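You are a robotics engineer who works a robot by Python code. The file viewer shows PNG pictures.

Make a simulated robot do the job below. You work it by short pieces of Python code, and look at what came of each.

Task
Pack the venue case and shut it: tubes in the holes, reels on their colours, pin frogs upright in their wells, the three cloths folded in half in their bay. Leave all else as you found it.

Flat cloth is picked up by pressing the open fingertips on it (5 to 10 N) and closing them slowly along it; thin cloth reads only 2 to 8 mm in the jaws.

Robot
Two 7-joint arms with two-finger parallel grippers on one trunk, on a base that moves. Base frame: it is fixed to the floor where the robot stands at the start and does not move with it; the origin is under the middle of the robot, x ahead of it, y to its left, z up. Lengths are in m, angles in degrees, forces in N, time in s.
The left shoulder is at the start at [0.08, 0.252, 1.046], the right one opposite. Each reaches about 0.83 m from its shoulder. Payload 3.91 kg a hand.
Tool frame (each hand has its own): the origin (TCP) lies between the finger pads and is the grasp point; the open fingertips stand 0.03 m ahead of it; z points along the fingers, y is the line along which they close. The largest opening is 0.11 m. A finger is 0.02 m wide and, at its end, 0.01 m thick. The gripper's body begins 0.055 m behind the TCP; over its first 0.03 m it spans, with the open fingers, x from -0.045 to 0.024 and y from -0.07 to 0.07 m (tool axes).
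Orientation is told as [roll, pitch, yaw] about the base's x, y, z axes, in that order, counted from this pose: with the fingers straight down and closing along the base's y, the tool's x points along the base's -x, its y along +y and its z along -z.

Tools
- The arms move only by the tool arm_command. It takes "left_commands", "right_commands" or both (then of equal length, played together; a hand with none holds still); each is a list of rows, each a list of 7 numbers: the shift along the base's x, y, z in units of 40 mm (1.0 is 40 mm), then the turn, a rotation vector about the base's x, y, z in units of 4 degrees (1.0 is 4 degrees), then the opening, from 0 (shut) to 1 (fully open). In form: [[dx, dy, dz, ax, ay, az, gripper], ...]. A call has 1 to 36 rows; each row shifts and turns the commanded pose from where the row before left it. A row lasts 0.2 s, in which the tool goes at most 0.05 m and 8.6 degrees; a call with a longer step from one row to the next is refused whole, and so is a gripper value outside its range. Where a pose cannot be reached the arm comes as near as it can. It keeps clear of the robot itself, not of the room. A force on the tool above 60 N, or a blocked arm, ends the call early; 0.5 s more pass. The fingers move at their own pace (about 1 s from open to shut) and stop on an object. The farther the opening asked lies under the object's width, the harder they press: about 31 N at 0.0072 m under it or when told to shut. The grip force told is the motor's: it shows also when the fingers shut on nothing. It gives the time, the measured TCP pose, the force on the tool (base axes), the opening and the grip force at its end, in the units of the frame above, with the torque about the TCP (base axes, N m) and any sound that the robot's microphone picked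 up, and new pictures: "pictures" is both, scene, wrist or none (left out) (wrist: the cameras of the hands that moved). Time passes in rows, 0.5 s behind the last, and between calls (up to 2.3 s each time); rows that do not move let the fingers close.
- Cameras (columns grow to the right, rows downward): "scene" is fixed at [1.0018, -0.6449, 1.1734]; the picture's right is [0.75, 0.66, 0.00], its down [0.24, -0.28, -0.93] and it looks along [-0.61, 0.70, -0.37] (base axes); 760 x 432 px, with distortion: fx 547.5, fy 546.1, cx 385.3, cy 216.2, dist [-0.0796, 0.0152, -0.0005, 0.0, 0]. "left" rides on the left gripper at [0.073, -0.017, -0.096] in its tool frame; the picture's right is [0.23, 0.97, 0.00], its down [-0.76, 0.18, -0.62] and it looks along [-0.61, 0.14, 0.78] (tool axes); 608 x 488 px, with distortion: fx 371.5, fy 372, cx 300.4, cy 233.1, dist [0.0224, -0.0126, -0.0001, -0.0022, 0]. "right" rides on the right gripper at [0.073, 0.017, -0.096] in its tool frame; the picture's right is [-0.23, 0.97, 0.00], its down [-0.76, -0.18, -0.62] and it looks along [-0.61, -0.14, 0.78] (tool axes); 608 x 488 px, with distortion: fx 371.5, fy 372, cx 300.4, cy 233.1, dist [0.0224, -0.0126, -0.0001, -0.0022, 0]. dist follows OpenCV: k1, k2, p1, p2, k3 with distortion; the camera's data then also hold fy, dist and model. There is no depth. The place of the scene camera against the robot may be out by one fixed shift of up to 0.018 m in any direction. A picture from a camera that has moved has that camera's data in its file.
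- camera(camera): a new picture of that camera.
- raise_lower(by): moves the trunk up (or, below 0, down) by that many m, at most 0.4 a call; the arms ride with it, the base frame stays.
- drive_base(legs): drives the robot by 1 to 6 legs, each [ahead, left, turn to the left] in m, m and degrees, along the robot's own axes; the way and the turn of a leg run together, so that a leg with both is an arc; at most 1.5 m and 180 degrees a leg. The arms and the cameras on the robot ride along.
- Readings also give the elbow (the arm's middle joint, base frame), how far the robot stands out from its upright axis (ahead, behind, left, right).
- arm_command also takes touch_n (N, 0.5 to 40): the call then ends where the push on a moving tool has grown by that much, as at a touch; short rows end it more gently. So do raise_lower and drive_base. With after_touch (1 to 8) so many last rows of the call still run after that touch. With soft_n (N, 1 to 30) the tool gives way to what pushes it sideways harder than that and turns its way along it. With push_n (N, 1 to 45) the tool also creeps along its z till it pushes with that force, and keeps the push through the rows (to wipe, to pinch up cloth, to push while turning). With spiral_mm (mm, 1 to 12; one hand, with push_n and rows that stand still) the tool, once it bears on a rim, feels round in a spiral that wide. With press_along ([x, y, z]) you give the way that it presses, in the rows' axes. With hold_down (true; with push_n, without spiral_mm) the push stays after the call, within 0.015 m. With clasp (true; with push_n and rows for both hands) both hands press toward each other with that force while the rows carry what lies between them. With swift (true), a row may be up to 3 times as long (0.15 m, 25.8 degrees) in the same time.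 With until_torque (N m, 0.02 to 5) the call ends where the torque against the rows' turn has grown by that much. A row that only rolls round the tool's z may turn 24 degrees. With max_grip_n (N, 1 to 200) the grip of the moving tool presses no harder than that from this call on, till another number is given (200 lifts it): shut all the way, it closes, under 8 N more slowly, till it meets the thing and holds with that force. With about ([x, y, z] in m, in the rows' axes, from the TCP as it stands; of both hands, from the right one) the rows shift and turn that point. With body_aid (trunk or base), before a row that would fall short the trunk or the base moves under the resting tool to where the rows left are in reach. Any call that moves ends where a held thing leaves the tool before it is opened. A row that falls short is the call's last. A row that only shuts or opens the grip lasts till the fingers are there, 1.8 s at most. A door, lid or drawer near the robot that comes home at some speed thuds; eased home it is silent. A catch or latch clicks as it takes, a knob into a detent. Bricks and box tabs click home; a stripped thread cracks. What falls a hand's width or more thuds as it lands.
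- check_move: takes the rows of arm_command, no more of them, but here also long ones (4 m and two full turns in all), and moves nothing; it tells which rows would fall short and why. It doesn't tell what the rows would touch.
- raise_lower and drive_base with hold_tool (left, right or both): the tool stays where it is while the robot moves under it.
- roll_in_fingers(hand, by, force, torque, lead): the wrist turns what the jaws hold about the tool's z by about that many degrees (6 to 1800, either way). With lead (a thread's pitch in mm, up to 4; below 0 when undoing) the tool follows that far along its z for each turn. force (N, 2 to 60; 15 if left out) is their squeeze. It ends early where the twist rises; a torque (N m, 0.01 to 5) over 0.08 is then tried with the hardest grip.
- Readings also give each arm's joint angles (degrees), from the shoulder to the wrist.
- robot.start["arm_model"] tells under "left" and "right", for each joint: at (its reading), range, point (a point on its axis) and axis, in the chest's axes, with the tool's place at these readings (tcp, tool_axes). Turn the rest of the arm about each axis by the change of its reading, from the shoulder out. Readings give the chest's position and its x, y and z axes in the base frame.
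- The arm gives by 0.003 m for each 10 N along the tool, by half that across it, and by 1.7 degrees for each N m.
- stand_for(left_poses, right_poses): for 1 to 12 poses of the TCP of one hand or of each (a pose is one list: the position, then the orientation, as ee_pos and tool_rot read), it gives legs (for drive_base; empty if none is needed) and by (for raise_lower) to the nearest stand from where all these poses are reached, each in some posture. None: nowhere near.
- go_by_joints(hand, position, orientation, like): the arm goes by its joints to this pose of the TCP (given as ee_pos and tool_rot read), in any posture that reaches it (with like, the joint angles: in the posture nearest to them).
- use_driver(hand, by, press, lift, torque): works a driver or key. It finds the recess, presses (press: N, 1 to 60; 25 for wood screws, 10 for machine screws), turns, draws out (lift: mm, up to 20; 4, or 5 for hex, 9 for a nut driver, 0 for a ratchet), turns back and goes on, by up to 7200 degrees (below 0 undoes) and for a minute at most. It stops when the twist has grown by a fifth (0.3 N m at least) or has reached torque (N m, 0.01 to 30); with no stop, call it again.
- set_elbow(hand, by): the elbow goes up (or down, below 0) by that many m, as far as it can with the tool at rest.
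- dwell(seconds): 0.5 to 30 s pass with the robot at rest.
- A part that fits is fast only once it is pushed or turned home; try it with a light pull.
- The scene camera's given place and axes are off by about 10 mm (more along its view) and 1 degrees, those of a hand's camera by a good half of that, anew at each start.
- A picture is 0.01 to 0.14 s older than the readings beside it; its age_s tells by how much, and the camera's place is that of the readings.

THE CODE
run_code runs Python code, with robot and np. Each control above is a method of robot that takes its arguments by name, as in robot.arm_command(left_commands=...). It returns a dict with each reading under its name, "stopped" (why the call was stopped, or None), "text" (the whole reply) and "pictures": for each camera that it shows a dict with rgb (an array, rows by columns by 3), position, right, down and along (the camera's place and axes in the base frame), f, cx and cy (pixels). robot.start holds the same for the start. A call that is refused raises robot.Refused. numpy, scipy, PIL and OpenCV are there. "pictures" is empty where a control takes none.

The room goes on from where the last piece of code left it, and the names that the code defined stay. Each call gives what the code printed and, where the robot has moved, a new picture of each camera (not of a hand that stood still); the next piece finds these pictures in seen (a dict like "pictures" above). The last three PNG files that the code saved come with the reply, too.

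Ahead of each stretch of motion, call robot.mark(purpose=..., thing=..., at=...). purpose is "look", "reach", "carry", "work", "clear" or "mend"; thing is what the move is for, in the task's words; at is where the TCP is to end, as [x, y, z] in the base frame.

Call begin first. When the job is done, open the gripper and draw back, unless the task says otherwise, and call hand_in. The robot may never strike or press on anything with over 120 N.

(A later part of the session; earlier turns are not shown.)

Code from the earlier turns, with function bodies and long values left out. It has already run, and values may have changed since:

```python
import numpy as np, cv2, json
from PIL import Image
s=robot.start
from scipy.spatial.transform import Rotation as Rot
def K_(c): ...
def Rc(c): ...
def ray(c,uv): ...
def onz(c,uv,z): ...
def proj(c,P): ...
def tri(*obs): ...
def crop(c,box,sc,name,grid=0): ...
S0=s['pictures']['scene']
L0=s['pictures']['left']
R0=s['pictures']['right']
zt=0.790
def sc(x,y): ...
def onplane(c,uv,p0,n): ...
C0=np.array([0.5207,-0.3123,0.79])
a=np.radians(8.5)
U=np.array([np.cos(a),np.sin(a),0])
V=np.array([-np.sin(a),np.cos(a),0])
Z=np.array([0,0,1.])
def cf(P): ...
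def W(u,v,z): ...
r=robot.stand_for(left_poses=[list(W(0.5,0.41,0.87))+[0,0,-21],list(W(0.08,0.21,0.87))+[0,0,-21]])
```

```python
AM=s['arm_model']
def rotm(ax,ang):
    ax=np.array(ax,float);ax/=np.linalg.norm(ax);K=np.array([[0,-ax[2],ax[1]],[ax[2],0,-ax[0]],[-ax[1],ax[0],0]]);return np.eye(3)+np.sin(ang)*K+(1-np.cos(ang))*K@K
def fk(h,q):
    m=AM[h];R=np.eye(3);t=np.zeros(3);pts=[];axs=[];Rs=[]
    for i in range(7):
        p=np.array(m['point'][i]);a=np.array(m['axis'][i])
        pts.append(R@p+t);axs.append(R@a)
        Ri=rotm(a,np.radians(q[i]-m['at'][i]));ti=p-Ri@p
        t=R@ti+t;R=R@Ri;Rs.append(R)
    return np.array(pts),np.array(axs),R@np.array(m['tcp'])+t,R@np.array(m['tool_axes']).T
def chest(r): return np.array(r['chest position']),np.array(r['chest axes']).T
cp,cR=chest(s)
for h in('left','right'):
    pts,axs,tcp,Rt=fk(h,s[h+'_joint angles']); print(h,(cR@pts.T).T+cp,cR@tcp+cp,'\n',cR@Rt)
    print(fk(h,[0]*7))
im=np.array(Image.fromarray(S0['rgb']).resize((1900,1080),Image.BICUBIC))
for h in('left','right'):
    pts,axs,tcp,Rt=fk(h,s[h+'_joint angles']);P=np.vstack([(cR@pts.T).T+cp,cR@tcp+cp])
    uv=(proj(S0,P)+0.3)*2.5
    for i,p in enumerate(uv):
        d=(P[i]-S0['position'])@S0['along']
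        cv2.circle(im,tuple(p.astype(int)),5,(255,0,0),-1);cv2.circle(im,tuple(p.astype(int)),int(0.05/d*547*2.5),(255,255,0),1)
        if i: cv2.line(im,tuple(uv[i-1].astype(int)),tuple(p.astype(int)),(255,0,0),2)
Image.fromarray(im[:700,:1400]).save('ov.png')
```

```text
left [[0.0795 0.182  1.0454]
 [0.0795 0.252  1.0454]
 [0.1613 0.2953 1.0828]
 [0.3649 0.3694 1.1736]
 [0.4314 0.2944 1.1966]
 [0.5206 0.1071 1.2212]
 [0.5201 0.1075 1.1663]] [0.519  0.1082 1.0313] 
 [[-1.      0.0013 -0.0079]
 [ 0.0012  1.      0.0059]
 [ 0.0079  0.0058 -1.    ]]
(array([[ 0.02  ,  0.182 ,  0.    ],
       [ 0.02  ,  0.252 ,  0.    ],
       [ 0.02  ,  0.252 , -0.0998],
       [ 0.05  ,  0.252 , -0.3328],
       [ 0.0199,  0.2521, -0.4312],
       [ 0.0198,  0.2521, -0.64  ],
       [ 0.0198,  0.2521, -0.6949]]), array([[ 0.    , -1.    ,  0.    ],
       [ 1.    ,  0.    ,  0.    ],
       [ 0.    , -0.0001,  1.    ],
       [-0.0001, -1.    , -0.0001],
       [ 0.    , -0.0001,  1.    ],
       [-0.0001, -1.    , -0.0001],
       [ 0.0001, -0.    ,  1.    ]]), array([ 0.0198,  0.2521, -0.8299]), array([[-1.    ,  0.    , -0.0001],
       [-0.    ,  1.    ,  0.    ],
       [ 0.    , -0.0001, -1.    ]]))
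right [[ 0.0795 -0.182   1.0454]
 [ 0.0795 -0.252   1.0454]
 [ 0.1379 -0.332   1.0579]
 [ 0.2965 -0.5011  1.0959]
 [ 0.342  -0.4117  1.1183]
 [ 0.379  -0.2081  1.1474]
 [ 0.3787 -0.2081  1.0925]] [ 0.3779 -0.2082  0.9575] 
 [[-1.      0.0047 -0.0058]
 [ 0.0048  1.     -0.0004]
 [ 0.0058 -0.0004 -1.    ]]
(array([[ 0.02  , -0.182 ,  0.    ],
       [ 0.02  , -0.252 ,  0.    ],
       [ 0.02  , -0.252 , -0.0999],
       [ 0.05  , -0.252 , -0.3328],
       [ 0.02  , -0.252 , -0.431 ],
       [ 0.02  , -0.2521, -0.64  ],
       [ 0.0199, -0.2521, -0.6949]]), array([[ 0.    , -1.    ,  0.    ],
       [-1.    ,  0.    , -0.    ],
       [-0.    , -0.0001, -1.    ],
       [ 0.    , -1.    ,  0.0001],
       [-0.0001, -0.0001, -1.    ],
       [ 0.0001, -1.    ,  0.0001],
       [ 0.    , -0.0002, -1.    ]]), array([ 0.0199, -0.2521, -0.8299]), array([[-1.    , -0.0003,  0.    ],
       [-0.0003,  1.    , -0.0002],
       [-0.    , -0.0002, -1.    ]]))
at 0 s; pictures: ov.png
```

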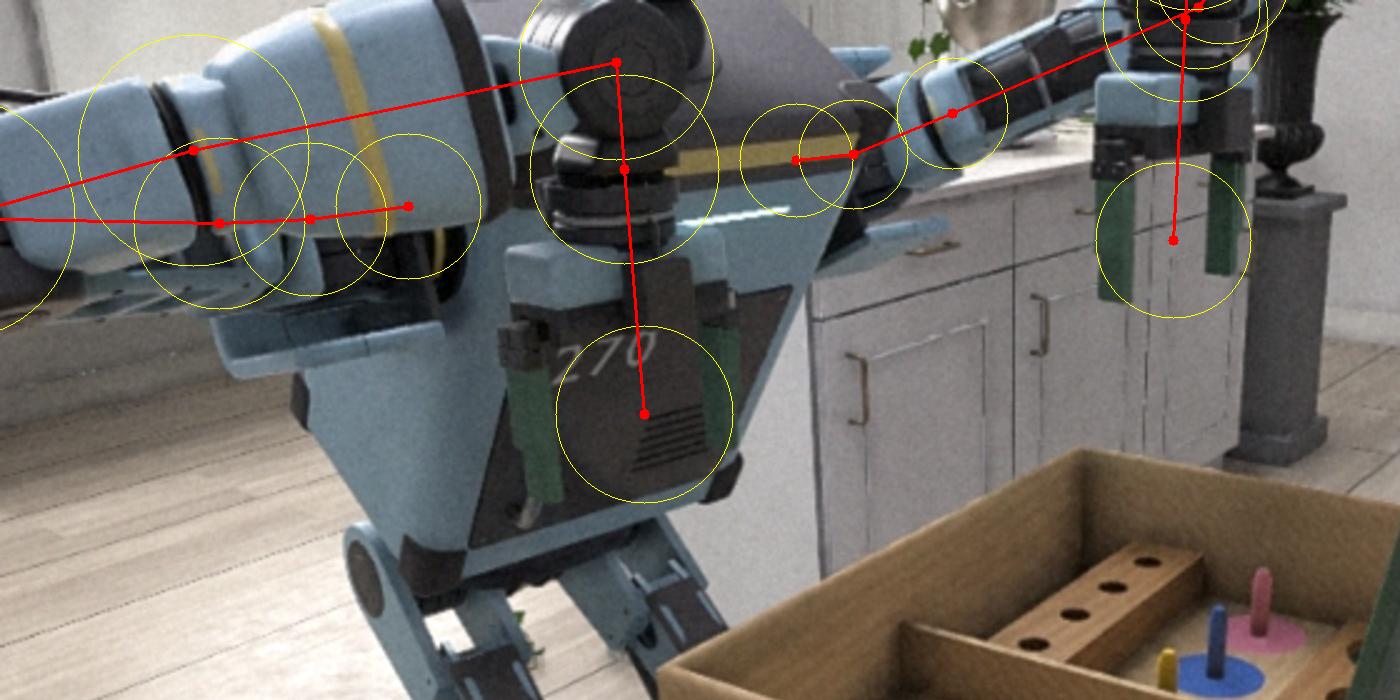

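```python
RD=np.diag([-1.,1,-1])
def rpy2R(e): return Rot.from_euler('xyz',e,degrees=True).as_matrix()@RD
def R2rpy(R): return Rot.from_matrix(R@RD).as_euler('xyz',degrees=True)
AC=8.5
def Rz(d): return rotm([0,0,1],np.radians(d))
def toolR(yaw,tilt=0,roll=0):
    # yaw in the case frame; tilt>0: fingers point ahead (away from the camera side)
    return Rz(yaw+AC)@rotm([0,1,0],np.radians(-tilt))@rotm([1,0,0],np.radians(roll))@RD
def chest_at(u,v,h,pitch=33.2,cx=0.0628,cz=1.0564):
    R=Rz(h+AC); return W(u,v,0)+R@np.array([cx,0,cz]), R@rotm([0,1,0],np.radians(pitch))
def jac(h,q):
    pts,axs,t,R=fk(h,q); return np.vstack([np.cross(axs,t-pts).T,axs.T]),pts,t,R
def ik(h,ch,p,R,q0,it=60):
    cp,cR=ch; pl=cR.T@(p-cp);Rl=cR.T@R;q=np.array(q0,float);rg=np.array(AM[h]['range'])
    for i in range(it):
        J,pts,t,Rt=jac(h,q); e=np.r_[pl-t,Rot.from_matrix(Rl@Rt.T).as_rotvec()]
        if np.linalg.norm(e)<2e-4: return q,True
        dq=np.degrees(J.T@np.linalg.solve(J@J.T+1e-4*np.eye(6),e)); m=np.abs(dq).max()
        if m>20:dq*=20/m
        q=np.clip(q+dq,rg[:,0],rg[:,1])
    return q,False
def boxd(P,c,R,hs):
    Q=np.abs((P-c)@R)-hs; return np.linalg.norm(np.maximum(Q,0),axis=-1)+np.minimum(Q.max(axis=-1),0)
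RC=np.array([U,V,Z]).T
LID=(W(0.3355,0.2,1.037),RC@rotm([0,1,0],np.radians(9.5)),np.array([0.004,0.202,0.153]))
CASE=(W(0.1525,0.2,0.838),RC,np.array([0.1525,0.2,0.048]))
TAB=(W(0.3,-0.4,0.75),RC,np.array([0.35,0.862,0.04]))
WALL=(W(1.15,0,1.0),RC,np.array([0.5,3,1.5]))
def spheres(h,ch,q):
    cp,cR=ch;pts,axs,t,R=fk(h,q);P=pts@cR.T+cp;t=cR@t+cp;R=cR@R;S=[]
    for a in np.linspace(0,1,6): S.append((*(P[1]+a*(P[3]-P[1])),0.055))
    w=P[5];d=(P[4]-w);d/=np.linalg.norm(d)
    for l,r in((0.26,0.047),(0.21,0.042),(0.16,0.055),(0.12,0.058),(0.08,0.056),(0,0.046)): S.append((*(w+l*d),r))
    S.append((*(t+R@[0,0,-0.13]),0.04))
    for y in(-0.05,0,0.05):
        for x in(-0.025,0.004):
            for z in(-0.075,): S.append((*(t+R@[x,y,z]),0.022))
    S.append((*(t+R@[0.075,-0.017 if h=='left' else 0.017,-0.105]),0.03))
    return np.array(S)
def clear(h,ch,q,obs=None):
    S=spheres(h,ch,q); return [float((boxd(S[:,:3],*o)-S[:,3]).min()) for o in (obs or (LID,CASE,TAB,WALL))]
def swivel(h,ch,q):
    cp,cR=ch;P=fk(h,q)[0]@cR.T+cp;n=P[5]-P[1];n/=np.linalg.norm(n);up=Z-n*(n@Z);up/=np.linalg.norm(up);out=np.cross(up,n)*(1 if h=='left' else -1)
    e=P[3]-P[1];return np.degrees(np.arctan2(e@out,e@up))
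def family(h,ch,p,R,q0,n=40):
    q,ok=ik(h,ch,p,R,q0,100)
    if not ok: return []
    out=[q];rg=np.array(AM[h]['range'])
    for sg in(1,-1):
        qq=q.copy();prev=None
        for i in range(n):
            J=jac(h,qq)[0];nv=np.linalg.svd(J)[2][-1]
            if prev is None: nv=nv*sg
            elif nv@prev<0:nv=-nv
            prev=nv;qn=qq+8*nv
            if (qn<rg[:,0]+1).any() or (qn>rg[:,1]-1).any():break
            qq,ok=ik(h,ch,p,R,qn,10)
            if not ok:break
            out.append(qq)
    out.sort(key=lambda q:swivel(h,ch,q));return out
qL=np.array(s['left_joint angles']);qR=np.array(s['right_joint angles'])
print(swivel('left',chest(s),qL),swivel('right',chest(s),qR))
T={'tube1':(W(.361,.396,.865),toolR(-135,30)),'tube4':(W(.502,.396,.865),toolR(-110,30)),'hole1':(W(.082,.358,.875),toolR(-100,30)),'hole4':(W(.082,.21,.875),toolR(-100,30)),
'preel':(W(.394,.147,.835),toolR(-160,10)),'yreel':(W(.398,.274,.835),toolR(-160,10)),'breel':(W(.504,.193,.835),toolR(-90,10)),'ppeg':(W(.162,.355,.845),toolR(-90,10)),'ypeg':(W(.162,.23,.845),toolR(-90,10)),
'frog2':(W(.498,.089,.825),toolR(-90,10)),'well1':(W(.245,.355,.85),toolR(-90,10)),'well3':(W(.245,.23,.85),toolR(-90,10))}
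for st in[(0.05,0.80,-120),(0.0,0.78,-105),(0.1,0.8,-135)]:
    ch=chest_at(*st);print(st,cf(ch[0]+ch[1]@[.02,.252,0]))
    for n,(p,R) in T.items():
        F=family('left',ch,p,R,qL)
        if not F: print('  ',n,'no');continue
        sw=np.array([swivel('left',ch,q) for q in F]);cl=np.array([min(clear('left',ch,q,(LID,TAB,WALL))) for q in F]);g=cl>0.015
        print('  ',n,'range %.0f..%.0f'%(sw.min(),sw.max()),'ok',(sw[g].min().round(),sw[g].max().round()) if g.any() else None,'best %.3f at %.0f'%(cl.max(),sw[cl.argmax()]),F[cl.argmax()].round())
```

```text
79.58293412009327 91.90245124922983
(0.05, 0.8, -120) [0.2285 0.6051 1.0454]
   tube1 no
   tube4 no
   hole1 no
   hole4 range 61..127 ok None best -0.025 at 102 [ 97.  65. -61. 129.  55. -95.  77.]
   preel range 23..97 ok (np.float64(40.0), np.float64(97.0)) best 0.025 at 87 [124.  97. -95.  92.  97. -79. -47.]
   yreel range 20..113 ok (np.float64(20.0), np.float64(113.0)) best 0.028 at 90 [127. 118. -96. 119.  93. -80. -40.]
   breel range 17..113 ok (np.float64(17.0), np.float64(113.0)) best 0.074 at 42 [ 50. 121. -59.  97. 121. -43.   6.]
   ppeg no
   ypeg range 75..121 ok None best -0.031 at 75 [ 165.   72. -140.  125.   84.  -73.   80.]
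   frog2 range 21..91 ok (np.float64(44.0), np.float64(91.0)) best 0.059 at 91 [ 167.   95. -135.   72.   86.  -78.    8.]
   well1 no
   well3 range 23..91 ok None best -0.005 at 23 [ 15. 145. -21. 126. 114. -24.  56.]
(0.0, 0.78, -105) [0.2228 0.638  1.0454]
   tube1 range 35..120 ok (np.float64(35.0), np.float64(120.0)) best 0.021 at 97 [135. 131. -99. 141.  95. -67. -21.]
   tube4 range 36..128 ok (np.float64(36.0), np.float64(128.0)) best 0.065 at 40 [ 68. 140. -81. 125. 151. -21. -59.]
   hole1 no
   hole4 range 48..135 ok None best -0.017 at 48 [ 167.   35. -145.  123.   70.  -48.   95.]
   preel range 69..136 ok (np.float64(69.0), np.float64(136.0)) best 0.025 at 96 [100.  76. -64.  82.  92. -85. -50.]
   yreel range 21..96 ok (np.float64(21.0), np.float64(96.0)) best 0.028 at 87 [121.  98. -92. 112.  95. -78. -42.]
   breel range 17..90 ok (np.float64(17.0), np.float64(90.0)) best 0.074 at 47 [ 17. 116. -18.  89. 120. -48.   5.]
   ppeg range 82..82 ok None best -0.041 at 82 [ 139.   66. -111.  144.   79.  -82.   93.]
   ypeg range 59..122 ok None best -0.030 at 59 [ 162.   50. -142.  118.   92.  -59.   74.]
   frog2 range -175..179 ok (np.float64(59.0), np.float64(152.0)) best 0.061 at 99 [102.  70. -64.  59.  80. -82.   3.]
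   well1 no
   well3 range 70..124 ok None best -0.048 at 100 [ 92.  72. -55. 119.  76. -93.  58.]
(0.1, 0.8, -135) [0.222  0.5656 1.0454]
   tube1 no
   tube4 no
   hole1 no
   hole4 range 82..121 ok None best -0.045 at 121 [  50.   61.   -6.  137.   46. -113.   71.]
   preel range 20..120 ok (np.float64(43.0), np.float64(120.0)) best 0.025 at 93 [132. 120. -97. 101.  93. -83. -44.]
   yreel range 18..123 ok (np.float64(18.0), np.float64(123.0)) best 0.028 at 107 [145. 142. -98. 125.  86. -97. -41.]
   breel range 14..125 ok (np.float64(23.0), np.float64(125.0)) best 0.065 at 46 [ 78. 133. -88. 104. 115. -44.   8.]
   ppeg no
   ypeg range 26..96 ok (np.float64(26.0), np.float64(26.0)) best 0.030 at 26 [ 19. 143. -23. 133.  99. -28.  84.]
   frog2 range 18..117 ok (np.float64(50.0), np.float64(117.0)) best 0.050 at 97 [ 140.  117. -102.   82.   80.  -83.   10.]
   well1 no
   well3 range 23..109 ok None best -0.005 at 23 [ 30. 144. -43. 135. 104. -22.  65.]
at 0 s; pictures: none, as the robot has not moved
```

```python
for uv in [(1235,455),(1220,470),(660,520),(690,590),(720,625),(535,650),(520,615)]:
    print(uv,cf(onz(S0,sc(*uv),0)))
u0=cf(onz(S0,sc(1230,462),0.0))[0]
for uv in [(812,290),(822,570)]: print(cf(onplane(S0,sc(*uv),W(u0,0,0),U)))
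print(cf(np.zeros(3)))
crop(S0,(120,60,400,350),4,'s2.png',20)
```

```text
(1235, 455) [-0.899  3.046  0.   ]
(1220, 470) [-0.8825  2.9008  0.    ]
(660, 520) [-1.8762  1.8066  0.    ]
(690, 590) [-1.5177  1.5323  0.    ]
(720, 625) [-1.3432  1.4349  0.    ]
(535, 650) [-1.5689  1.1499  0.    ]
(520, 615) [-1.7239  1.2442  0.    ]
[-0.8865  1.2107  0.7664]
[-0.8865  1.2077  0.3055]
[-0.4688  0.3858  0.    ]
at 0 s; pictures: s2.png
```

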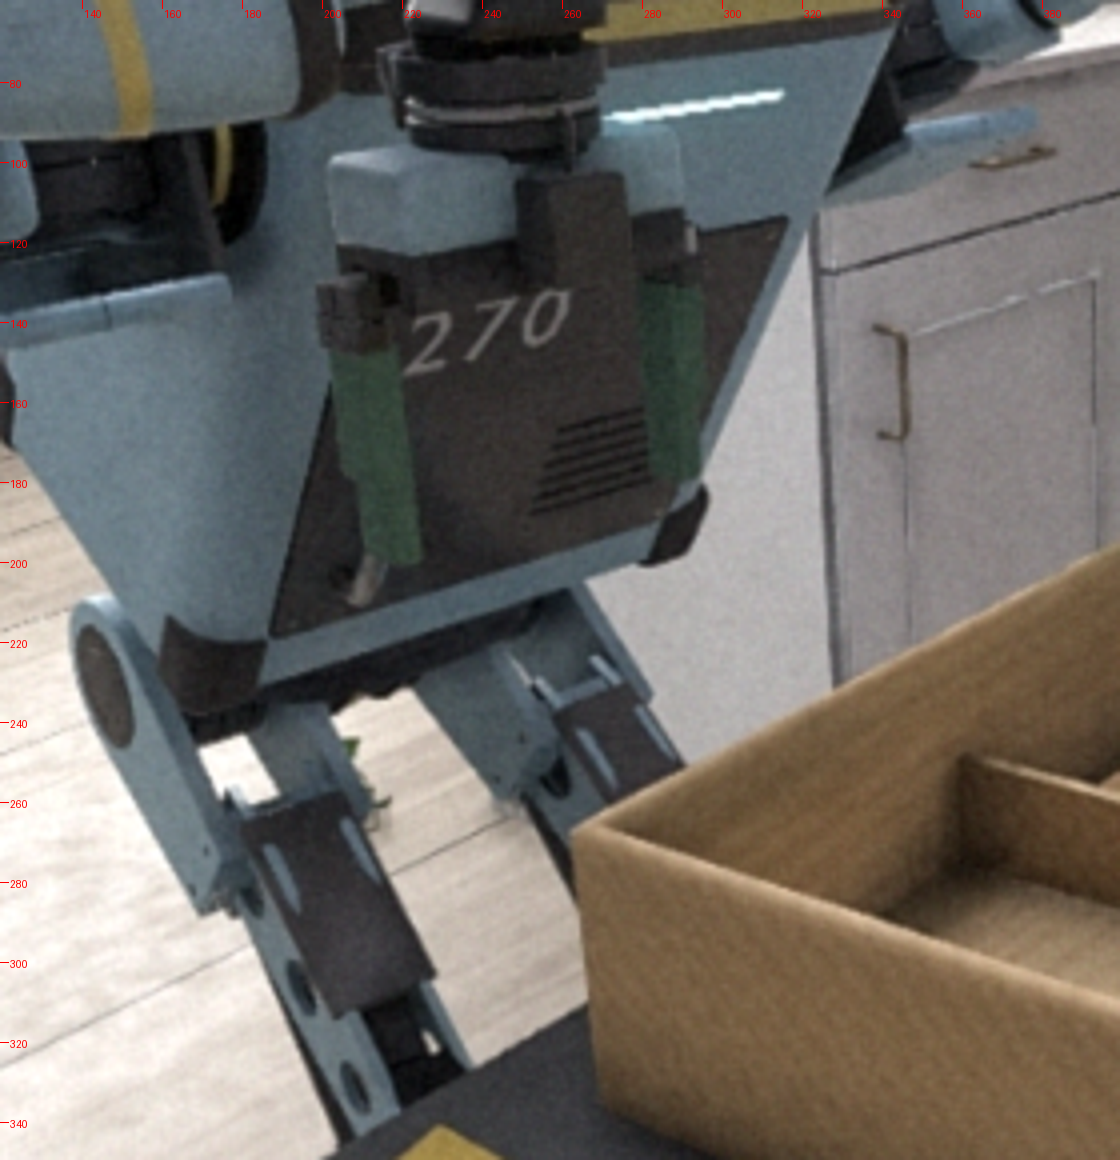

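```python
LOG=[];PICS=[]
def show(r,h=('left',)):
    print('stopped',r['stopped'],'t',r.get('time_s'))
    for k in h:
        print(k,'case',cf(np.array(r[k+'_ee_pos'])),'rot',r[k+'_tool_rot'],'F',r[k+'_wrist_force'],'T',r[k+'_ft_torque'],'w',r[k+'_grip_width'],'g',r[k+'_finger_force'])
        print('   q',r[k+'_joint angles'],'elbow',cf(np.array(r[k+'_elbow'])))
    b=r['robot x, y, heading'];print('base',cf(np.array([b[0],b[1],0]))[:2],b[2]-AC,'chest',r['chest position'],'out',r['stands out'])
    ex=[k for k in r if k not in s and k not in('text',)]
    for k in ex: print('  +',k,r[k])
def rec(r):
    global ST
    ST=r;LOG.append({k:v for k,v in r.items() if k!='pictures'});return r
def snap(n):
    c=robot.camera(camera=n)['pictures'][n];c=dict(c);c['name']=n;c['st']=LOG[-1] if LOG else None;PICS.append(c);return c
rec(s)
for n in('scene','left','right'): PICS.append(dict(s['pictures'][n],name=n,st=LOG[0]))
robot.mark(purpose='reach',thing='tubes',at=list(map(float,W(0.12,0.70,1.03))))
r=rec(robot.drive_base(legs=[[-0.03,0.38,-15]]));print(r['text'])
L1=snap('left');R1=snap('right')
```

```text
time_s: 7.3
left_ee_pos: [0.522, 0.1774, 1.032]
left_tool_rot: [0.3, 0.4, -4.8]
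left_wrist_force: [0.0, 0.1, -0.1]
left_ft_torque: [-0.01, -0.01, 0.02]
left_grip_width: 0.11
left_finger_force: 0.1
left_joint angles: [147.8, 25.7, -94.0, 89.7, 112.4, -97.3, 64.5]
left_elbow: [0.39, 0.45, 1.174]
right_ee_pos: [0.3553, -0.1264, 0.958]
right_tool_rot: [-0.1, 0.3, -4.9]
right_wrist_force: [0.1, 0.2, -0.3]
right_ft_torque: [-0.03, 0.0, 0.0]
right_grip_width: 0.11
right_finger_force: 0.1
right_joint angles: [135.3, 53.3, -82.4, 131.3, -72.7, 98.1, -100.0]
right_elbow: [0.25, -0.4121, 1.0959]
trunk travel left (down, up): [-0.307, 0.207]
robot x, y, heading: [-0.0018, 0.1117, -4.7]
stands out: [0.57, 0.31, 0.44, 0.57]
chest position: [0.0582, 0.1066, 1.0567]
chest axes: [[0.8337, -0.0687, -0.5479], [0.0819, 0.9966, -0.0003], [0.546, -0.0446, 0.8366]]
stops so far: 1
stopped in leg 1: the robot was blocked (base on something outside, left, 0.04 m up); the commanded pose is now the measured one
at 7 s; pictures: scene, right, left
```

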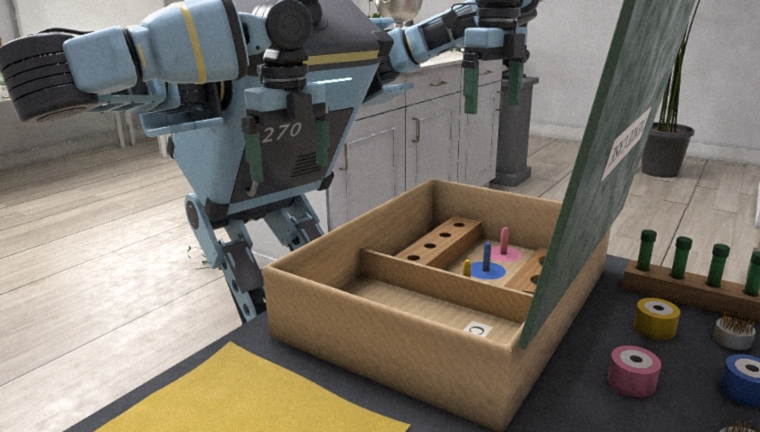

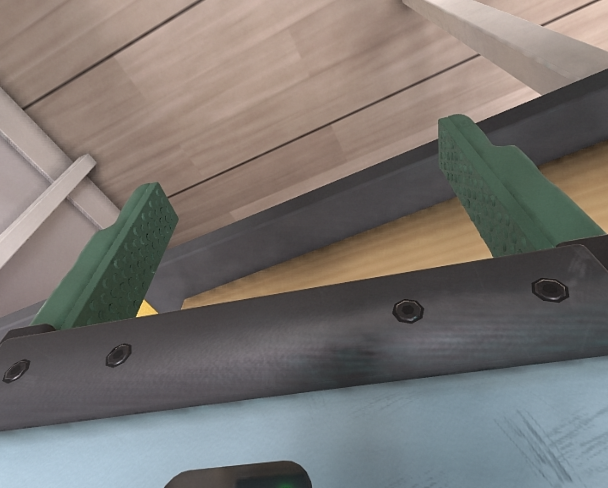

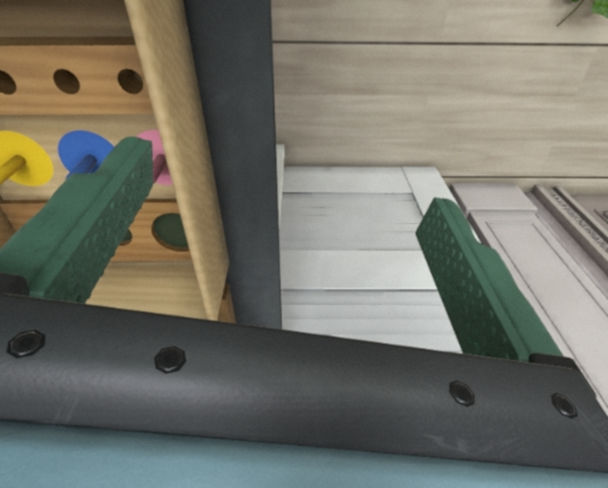

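```python
S1=snap('scene')
crop(S1,(120,60,400,350),4,'s2.png',20)
crop(S1,(0,60,260,300),4,'s1.png',20)
print(r['stopped'])
```

```text
stopped in leg 1: the robot was blocked (base on something outside, left, 0.04 m up); the commanded pose is now the measured one
at 7 s; pictures: s2.png, s1.png
```

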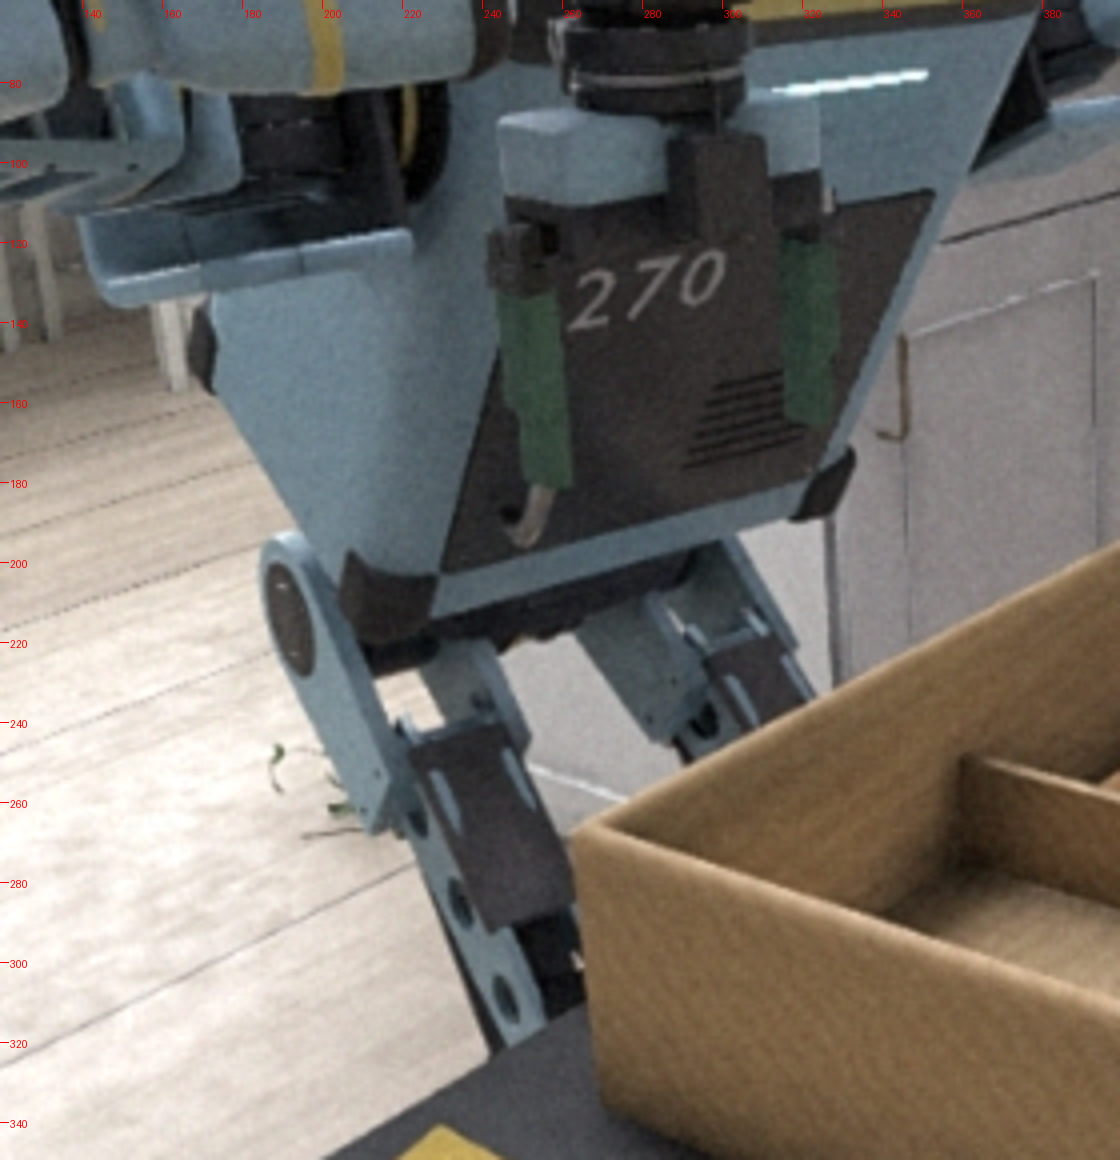

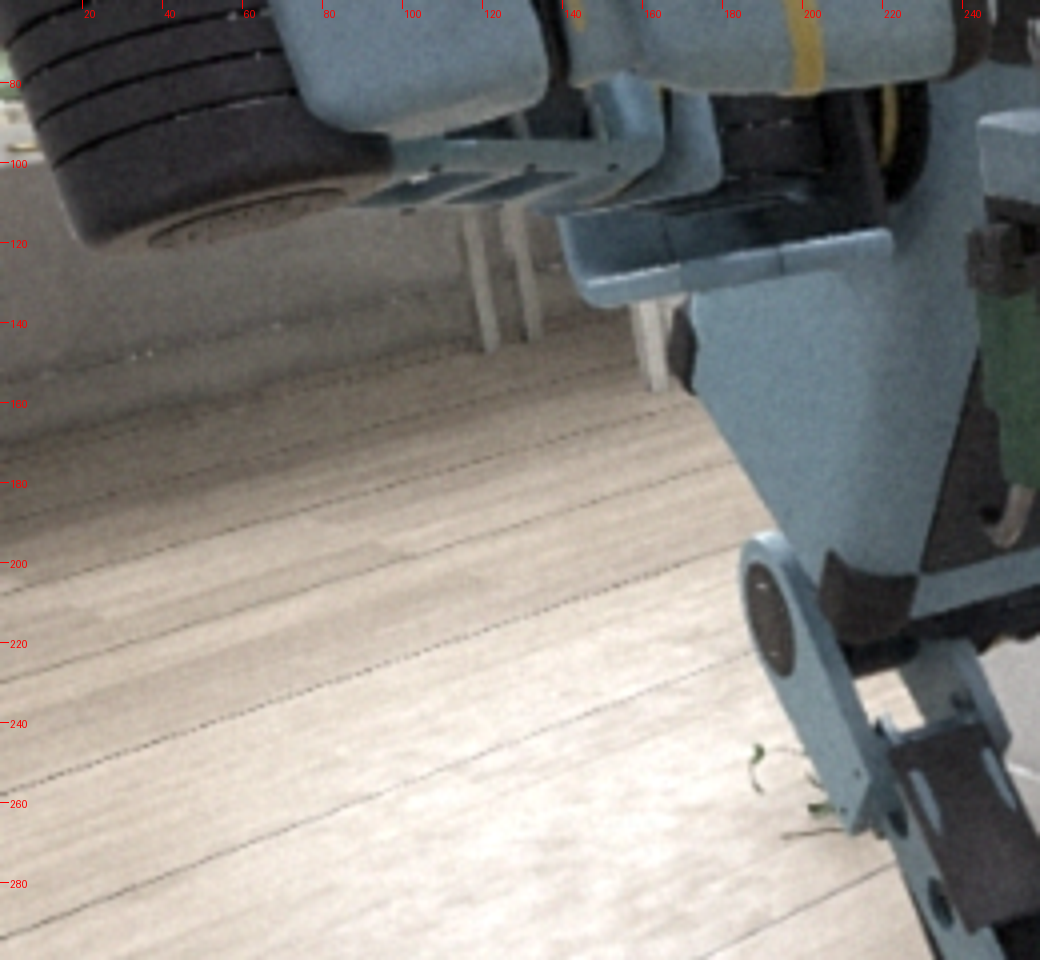

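```python
from scipy.spatial.transform import Slerp
GR={'left':1.0,'right':1.0}
def pose(h): return np.array(ST[h+'_ee_pos']),rpy2R(ST[h+'_tool_rot'])
def path(h,wps,vmax=0.04,wmax=7.0,blend=0.04,nrows=None,start=None,ease=True):
    # wps: list of (pos,R or None,grip or None); gives poses along a rounded path
    p0,R0=start or pose(h);P=[p0];Rs=[R0];G=[GR[h]]
    for w in wps:
        P.append(np.array(w[0],float) if w[0] is not None else P[-1]);Rs.append(w[1] if len(w)>1 and w[1] is not None else Rs[-1]);G.append(w[2] if len(w)>2 and w[2] is not None else G[-1])
    T=[0]
    for i in range(1,len(P)):
        T.append(T[-1]+max(np.linalg.norm(P[i]-P[i-1])/vmax,np.degrees(Rot.from_matrix(Rs[i]@Rs[i-1].T).magnitude())/wmax,1e-3))
    T=np.array(T);P=np.array(P);sl=Slerp(T,Rot.from_matrix(Rs))
    n=nrows or max(1,int(np.ceil(T[-1]+(1.5 if ease else 0))))
    w=np.ones(n)
    if ease and n>=4: w[0]=0.55;w[-1]=0.35;w[-2]=0.75
    t=np.clip(np.cumsum(w)/w.sum()*T[-1],0,T[-1]);out=[]
    b=blend/vmax
    for tt in t:
        bb=min(b,tt,T[-1]-tt);ts=np.linspace(tt-bb,tt+bb,9)
        p=np.array([np.interp(ts,T,P[:,k]).mean() for k in range(3)])
        out.append((p,sl(np.clip(ts,0,T[-1])).mean().as_matrix(),float(np.interp(tt,T,G))))
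    return (p0,R0),out
def torows(st,out):
    p,R=st;rows=[]
    for q,Q,g in out:
        rows.append([*map(float,(q-p)/0.04),*map(float,np.degrees(Rot.from_matrix(Q@R.T).as_rotvec())/4),float(np.clip(g,0,1))]);p,R=q,Q
    return rows
def sim(h,out,ch=None,q=None,obs=None,verbose=True):
    ch=ch or chest(ST);q=np.array(ST[h+'_joint angles']) if q is None else q;mins=[];oks=[]
    for p,R,g in out:
        q,ok=ik(h,ch,p,R,q);mins.append(clear(h,ch,q,obs));oks.append(ok)
    if verbose: print('sim ok',all(oks),'clear',np.min(mins,axis=0),'at',np.argmin(mins,axis=0),'of',len(out),'q',q.round(),'sw %.0f'%swivel(h,ch,q))
    return q,np.array(mins),all(oks)
def go(h,wps,dry=False,hold=0,pictures='none',kw={},**k):
    st,out=path(h,wps,**k);rows=torows(st,out)
    rows+= [[0,0,0,0,0,0,rows[-1][6]]]*hold
    if dry:
        sim(h,out);print(len(rows),'rows',robot.check_move(**{h+'_commands':rows[:36]})['text']);return
    r=rec(robot.arm_command(**{h+'_commands':rows},pictures=pictures,**kw));GR[h]=rows[-1][6];show(r,(h,));return r
def mark(p,t,at): robot.mark(purpose=p,thing=t,at=[float(x) for x in at])
wp=[(np.array([0.44,0.38,1.03]),rpy2R([0,0,115]))]
go('left',wp,dry=True)
```

```text
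sim ok False clear [0.2304 0.2015 0.2943 0.5226] at [1 0 2 0] of 19 q [ 170.   61. -114.  117.  117.  -96.  172.] sw 82
19 rows every row is in reach
at 7 s; pictures: scene
```

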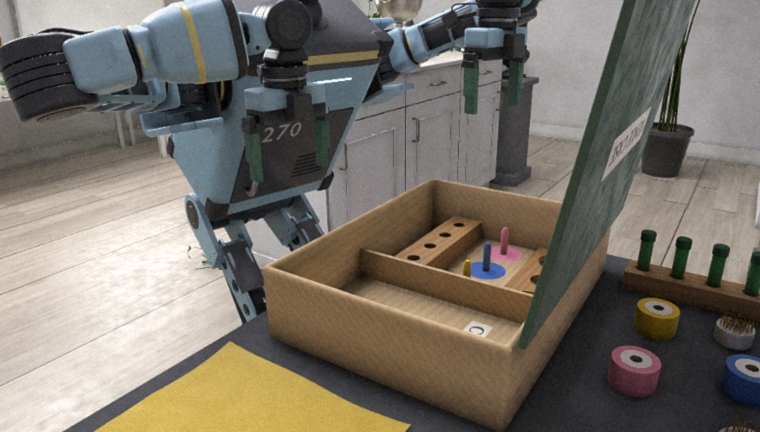

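```python
wp=[(np.array([0.46,0.42,1.00]),rpy2R([0,0,100])@rotm([0,1,0],np.radians(-10)))]
print(R2rpy(wp[0][1]),wp[0][1][:,2])
st,out=path('left',wp);sim('left',out)
mark('look','floor on the way to the tubes',wp[0][0])
r=go('left',wp);L2=snap('left')
```

```text
[  0. -10. 100.] [-0.0302  0.171  -0.9848]
sim ok True clear [0.2301 0.2006 0.2862 0.518 ] at [1 0 4 9] of 17 q [ 162.   61. -112.  114.  107. -104.  154.] sw 83
stopped None t 11.1
left case [0.0475 0.7323 1.    ] rot [-0.1, -9.8, 100.0] F [0.0, -0.2, -0.1] T [0.03, 0.01, 0.01] w 0.11 g 0.1
   q [157.5, 62.2, -106.2, 114.7, 106.0, -105.5, 155.2] elbow [-0.1076  0.9628  1.1409]
base [-0.4541  0.4966] -13.2 chest [0.0579, 0.1063, 1.0575] out [0.51, 0.31, 0.61, 0.57]
  + left joints allow a turn about the tool's z of [330.0, -20.0]
  + stops so far 1
at 11 s; pictures: scene, left
```

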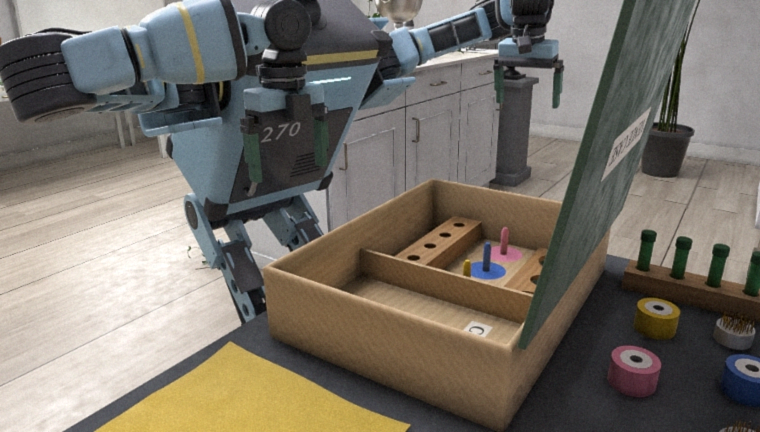

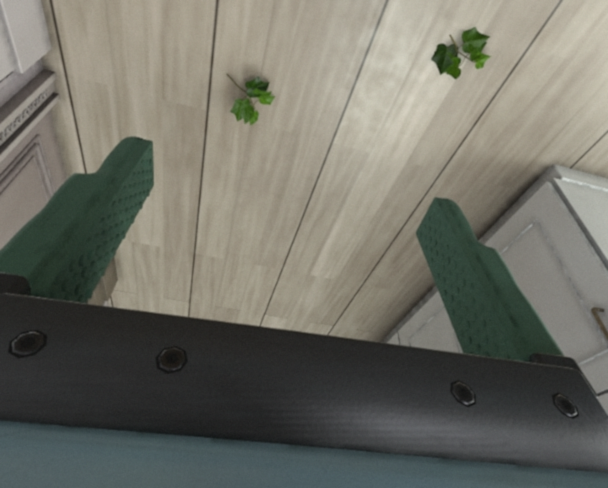

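```python
for n,uv in dict(a1=(430,58),a2=(450,34),a3=(470,27),a4=(491,37),a5=(490,57),a6=(455,80),b1=(227,74),b2=(258,76),b3=(275,97),b4=(250,125),b5=(230,110),cab=(555,168),cab2=(385,340),tl=(0,0),tm=(300,0),tr=(608,0),rr=(608,150),wall=(55,75),wall2=(115,280)).items():
    print(n,cf(onz(L2,uv,0.0)))
crop(L2,(200,0,608,200),3,'l0.png',20)
```

```text
a1 [-0.3585  1.0041  0.    ]
a2 [-0.3783  0.9336  0.    ]
a3 [-0.4194  0.9046  0.    ]
a4 [-0.4871  0.9119  0.    ]
a5 [-0.5166  0.9581  0.    ]
a6 [-0.4596  1.0417  0.    ]
b1 [0.1919 1.2044 0.    ]
b2 [0.102  1.1853 0.    ]
b3 [0.0402 1.2363 0.    ]
b4 [0.1006 1.3552 0.    ]
b5 [0.1706 1.3191 0.    ]
cab [-0.9647  1.2306  0.    ]
cab2 [-0.9502  2.6385  0.    ]
tl [0.7885 1.1694 0.    ]
tm [0.0302 0.9611 0.    ]
tr [-0.7107  0.7608  0.    ]
rr [-1.0748  1.1204  0.    ]
wall [0.6935 1.3502 0.    ]
wall2 [0.6418 2.4611 0.    ]
at 11 s; pictures: l0.png
```

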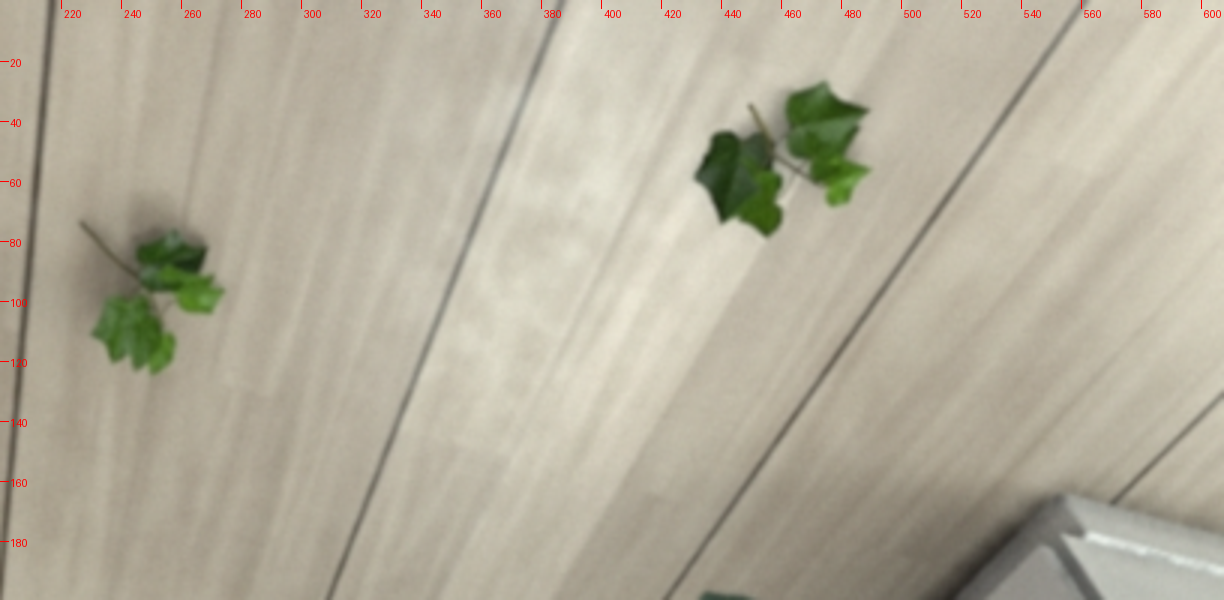

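```python
wp=[(np.array([0.38,0.33,1.00]),rpy2R([0,35,15]))]
print(R2rpy(wp[0][1]),wp[0][1][:,2])
go('left',wp,dry=True)
mark('look','room for the base at the table corner',wp[0][0])
r=go('left',wp);L3=snap('left')
```

```text
[ 0. 35. 15.] [-0.554  -0.1485 -0.8192]
sim ok True clear [0.3347 0.2455 0.2764 0.5322] at [ 0 14 14  0] of 15 q [ 143.   58.  -95.  113.  139. -104.   81.] sw 89
15 rows every row is in reach
stopped None t 14.5
left case [-0.0439  0.6564  1.0001] rot [0.1, 35.1, 14.8] F [0.1, -0.5, 0.1] T [0.06, -0.01, -0.08] w 0.11 g 0.0
   q [142.9, 58.0, -94.8, 112.5, 139.1, -104.7, 81.3] elbow [-0.0747  0.9397  1.1109]
base [-0.4541  0.4966] -13.2 chest [0.0582, 0.1064, 1.0561] out [0.53, 0.32, 0.59, 0.57]
  + left joints allow a turn about the tool's z of [260.0, -100.0]
  + stops so far 1
at 14 s; pictures: scene, left
```

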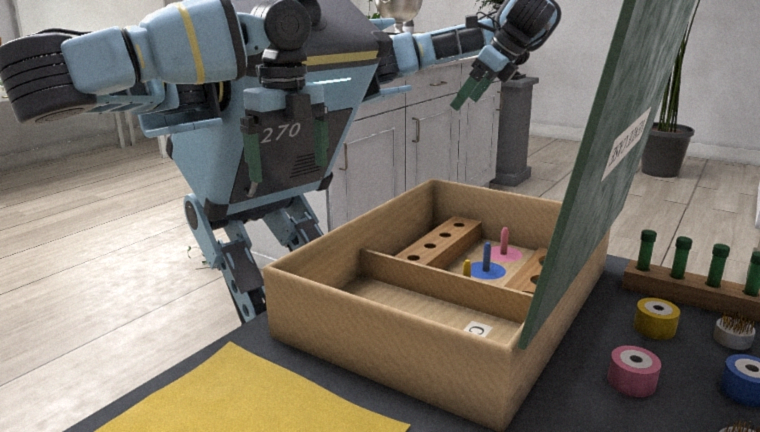

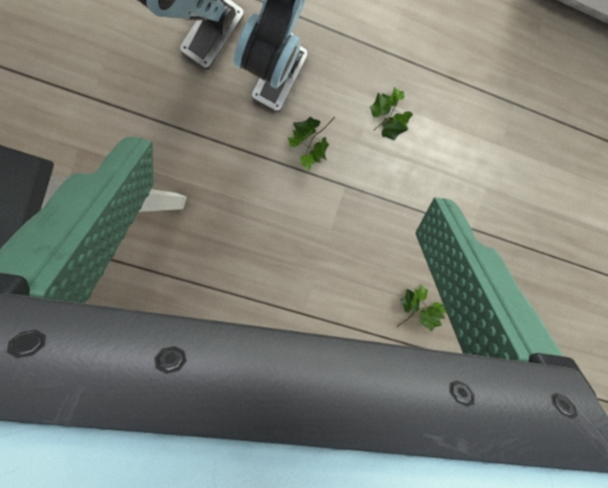

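```python
crop(L3,(130,0,450,230),4,'l0.png',20)
def rel(P,r=None):
    b=(r or ST)['robot x, y, heading'];return Rz(-b[2])@(P-np.array([b[0],b[1],0]))
for n,uv in dict(lf1=(252,97),lf2=(278,112),lf3=(308,50),rf1=(181,49),rf2=(207,68),rf3=(243,10),rf4=(228,0)).items():
    print(n,rel(onz(L3,uv,0.015)),cf(onz(L3,uv,0.015)))
for n,uv in dict(c1=(288,141),c2=(294,123),c3=(310,117),c4=(334,117),c5=(329,144),c6=(326,159),c7=(308,170),c8=(300,160),a1=(370,108),a2=(394,88),a3=(412,113),a4=(393,141),a5=(374,130),b1=(397,326),b2=(402,298),b3=(422,285),b4=(446,315)).items():
    print(n,cf(onz(L3,uv,0.015)),rel(onz(L3,uv,0.015)))
print('leg',[cf(onz(L3,uv,0)) for uv in[(186,196),(184,208)]],'corner',cf(onz(L3,(53,162),0.79)))
```

```text
lf1 [0.0919 0.0818 0.015 ] [-0.3459  0.5552  0.015 ]
lf2 [0.0883 0.1658 0.015 ] [-0.3303  0.6378  0.015 ]
lf3 [-0.1096  0.1521  0.015 ] [-0.5261  0.6697  0.015 ]
rf1 [ 0.085  -0.1455  0.015 ] [-0.4046  0.3355  0.015 ]
rf2 [ 0.0908 -0.0624  0.015 ] [-0.3799  0.4151  0.015 ]
rf3 [-0.1005 -0.0561  0.015 ] [-0.5647  0.4649  0.015 ]
rf4 [-0.1002 -0.1032  0.015 ] [-0.5752  0.419   0.015 ]
c1 [-0.2605  0.6895  0.015 ] [0.1444 0.232  0.015 ]
c2 [-0.3156  0.6912  0.015 ] [0.0904 0.2211 0.015 ]
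c3 [-0.3474  0.731   0.015 ] [0.0504 0.2526 0.015 ]
c4 [-0.3708  0.7993  0.015 ] [0.012  0.3138 0.015 ]
c5 [-0.291   0.8085  0.015 ] [0.0875 0.3409 0.015 ]
c6 [-0.2462  0.813   0.015 ] [0.1302 0.3556 0.015 ]
c7 [-0.1984  0.7708  0.015 ] [0.1863 0.3254 0.015 ]
c8 [-0.219   0.7394  0.015 ] [0.1734 0.2901 0.015 ]
a1 [-0.4316  0.8958  0.015 ] [-0.0693  0.3938  0.015 ]
a2 [-0.5117  0.9485  0.015 ] [-0.1593  0.4268  0.015 ]
a3 [-0.4606  1.0257  0.015 ] [-0.1272  0.5137  0.015 ]
a4 [-0.3622  0.9947  0.015 ] [-0.0242  0.5059  0.015 ]
a5 [-0.3742  0.9276  0.015 ] [-0.0207  0.4379  0.015 ]
b1 [0.1812 1.1876 0.015 ] [0.4607 0.8178 0.015 ]
b2 [0.0914 1.1754 0.015 ] [0.3761 0.7855 0.015 ]
b3 [0.0341 1.2264 0.015 ] [0.3086 0.822  0.015 ]
b4 [0.1049 1.3359 0.015 ] [0.3526 0.9448 0.015 ]
leg [array([-0.0193,  0.4547,  0.    ]), array([0.0157, 0.4588, 0.    ])] corner [-0.0343  0.4797  0.79  ]
at 14 s; pictures: l0.png
```

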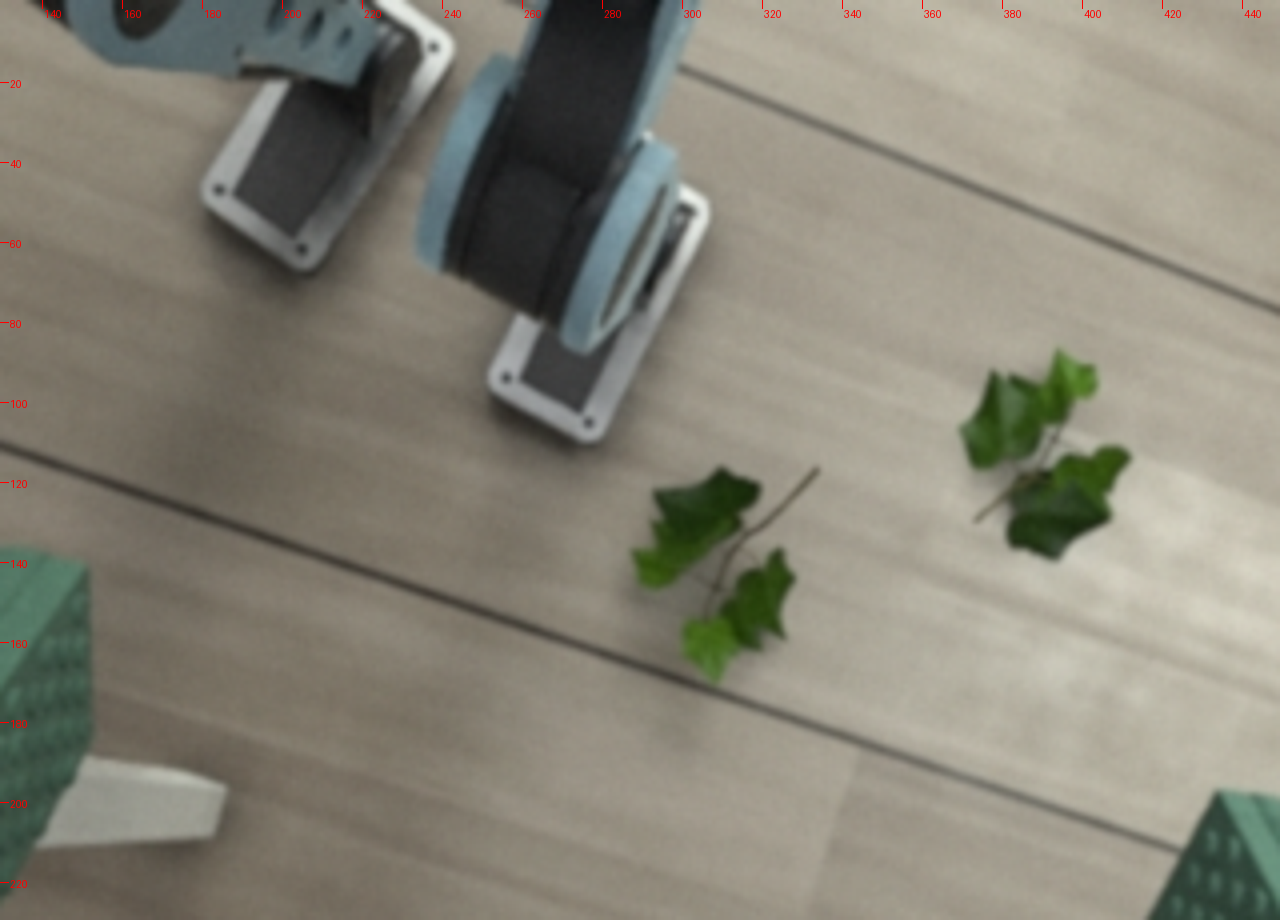

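```python
from scipy.optimize import least_squares
def sym(c,st,uvr,uvl):
    b=st['robot x, y, heading'];o=np.array([b[0],b[1],0]);R=Rz(b[2])
    f=lambda x:np.r_[proj(c,o+R@[x[0],-x[1],x[2]])[0]-uvr,proj(c,o+R@[x[0],x[1],x[2]])[0]-uvl]
    z=least_squares(f,[0,0.15,0.8]);return z.x,np.abs(z.fun).max()
c2=lambda x,y:np.array([120+x/4-.5,60+y/4-.5])
print('panel bottom',sym(S0,s,c2(270,637),c2(680,510)))
print('bumper bottom',sym(S0,s,c2(200,715),c2(680,562)))
print('bumper bottom S1',sym(S1,LOG[1],c2(380,645),c2(830,518)))
def ony(c,st,uv,y):
    b=st['robot x, y, heading'];o=np.array([b[0],b[1],0]);R=Rz(b[2]);return R.T@(onplane(c,uv,o+R@[0,y,0],R@[0,1,0])-o)
for y in(-0.15,-0.17):
  print(y,'hip',ony(S0,s,c2(105,685),y),ony(S1,LOG[1],c2(292,620),y),'thigh hole',ony(S0,s,c2(355,1090),y),ony(S1,LOG[1],c2(505,998),y),'thigh front',ony(S0,s,c2(400,1110),y))
for y in(0.15,0.17): print('knee disc',ony(L3,ST,(288,61),y),ony(L3,ST,(276,86),y))
for y in(0.06,0.08): print('knee inner',ony(L3,ST,(240,64),y))
for y in(-0.07,-0.05): print('r knee',ony(L3,ST,(165,3),y),ony(L3,ST,(160,15),y))
print('chest front', [ony(S0,s,uv,y) for uv,y in[((293,85),0),((305,66),0.0),((343,58),0.17),((315,114),0.15),((350,40),0.17)]])
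crop(L1,(200,100,400,340),4,'l0.png',20)
print('far leg',[cf(onz(L1,uv,0)) for uv in[(284,145),(284,165)]], 'near leg',[cf(onz(R1,uv,0)) for uv in[(403,3),(420,0)]])
print('table left edge',[cf(onz(L1,uv,0.79)) for uv in[(271,0),(282,325)]])
```

```text
panel bottom (array([0.0122, 0.1355, 0.7581]), np.float64(0.07827215457237457))
bumper bottom (array([-0.0253,  0.1618,  0.7106]), np.float64(0.5331353825506255))
bumper bottom S1 (array([-0.0208,  0.1612,  0.7129]), np.float64(0.15577659948385758))
-0.15 hip [-0.1665 -0.15    0.6849] [-0.1627 -0.15    0.6851] thigh hole [ 0.06   -0.15    0.5112] [ 0.0588 -0.15    0.5133] thigh front [ 0.1052 -0.15    0.519 ]
-0.17 hip [-0.1189 -0.17    0.7048] [-0.1157 -0.17    0.7039] thigh hole [ 0.0983 -0.17    0.5382] [ 0.0973 -0.17    0.5386] thigh front [ 0.1417 -0.17    0.5457]
knee disc [0.063  0.15   0.3191] [0.1077 0.15   0.277 ]
knee disc [0.1361 0.17   0.5135] [0.1699 0.17   0.4817]
knee inner [0.1076 0.06   0.2689]
knee inner [0.1373 0.08   0.3676]
r knee [ 0.1317 -0.07    0.4099] [ 0.1523 -0.07    0.4037]
r knee [ 0.147  -0.05    0.4569] [ 0.1662 -0.05    0.451 ]
chest front [array([ 0.2139, -0.    ,  1.0322]), array([ 0.2497, -0.    ,  1.0683]), array([0.1708, 0.17  , 1.0649]), array([0.0994, 0.15  , 0.9425]), array([0.1921, 0.17  , 1.1016])]
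far leg [array([0.522 , 0.4385, 0.    ]), array([0.5941, 0.4362, 0.    ])] near leg [array([0.0191, 0.4069, 0.    ]), array([0.0315, 0.4454, 0.    ])]
table left edge [array([0.0361, 0.4644, 0.79  ]), array([0.4308, 0.4596, 0.79  ])]
at 14 s; pictures: l0.png
```

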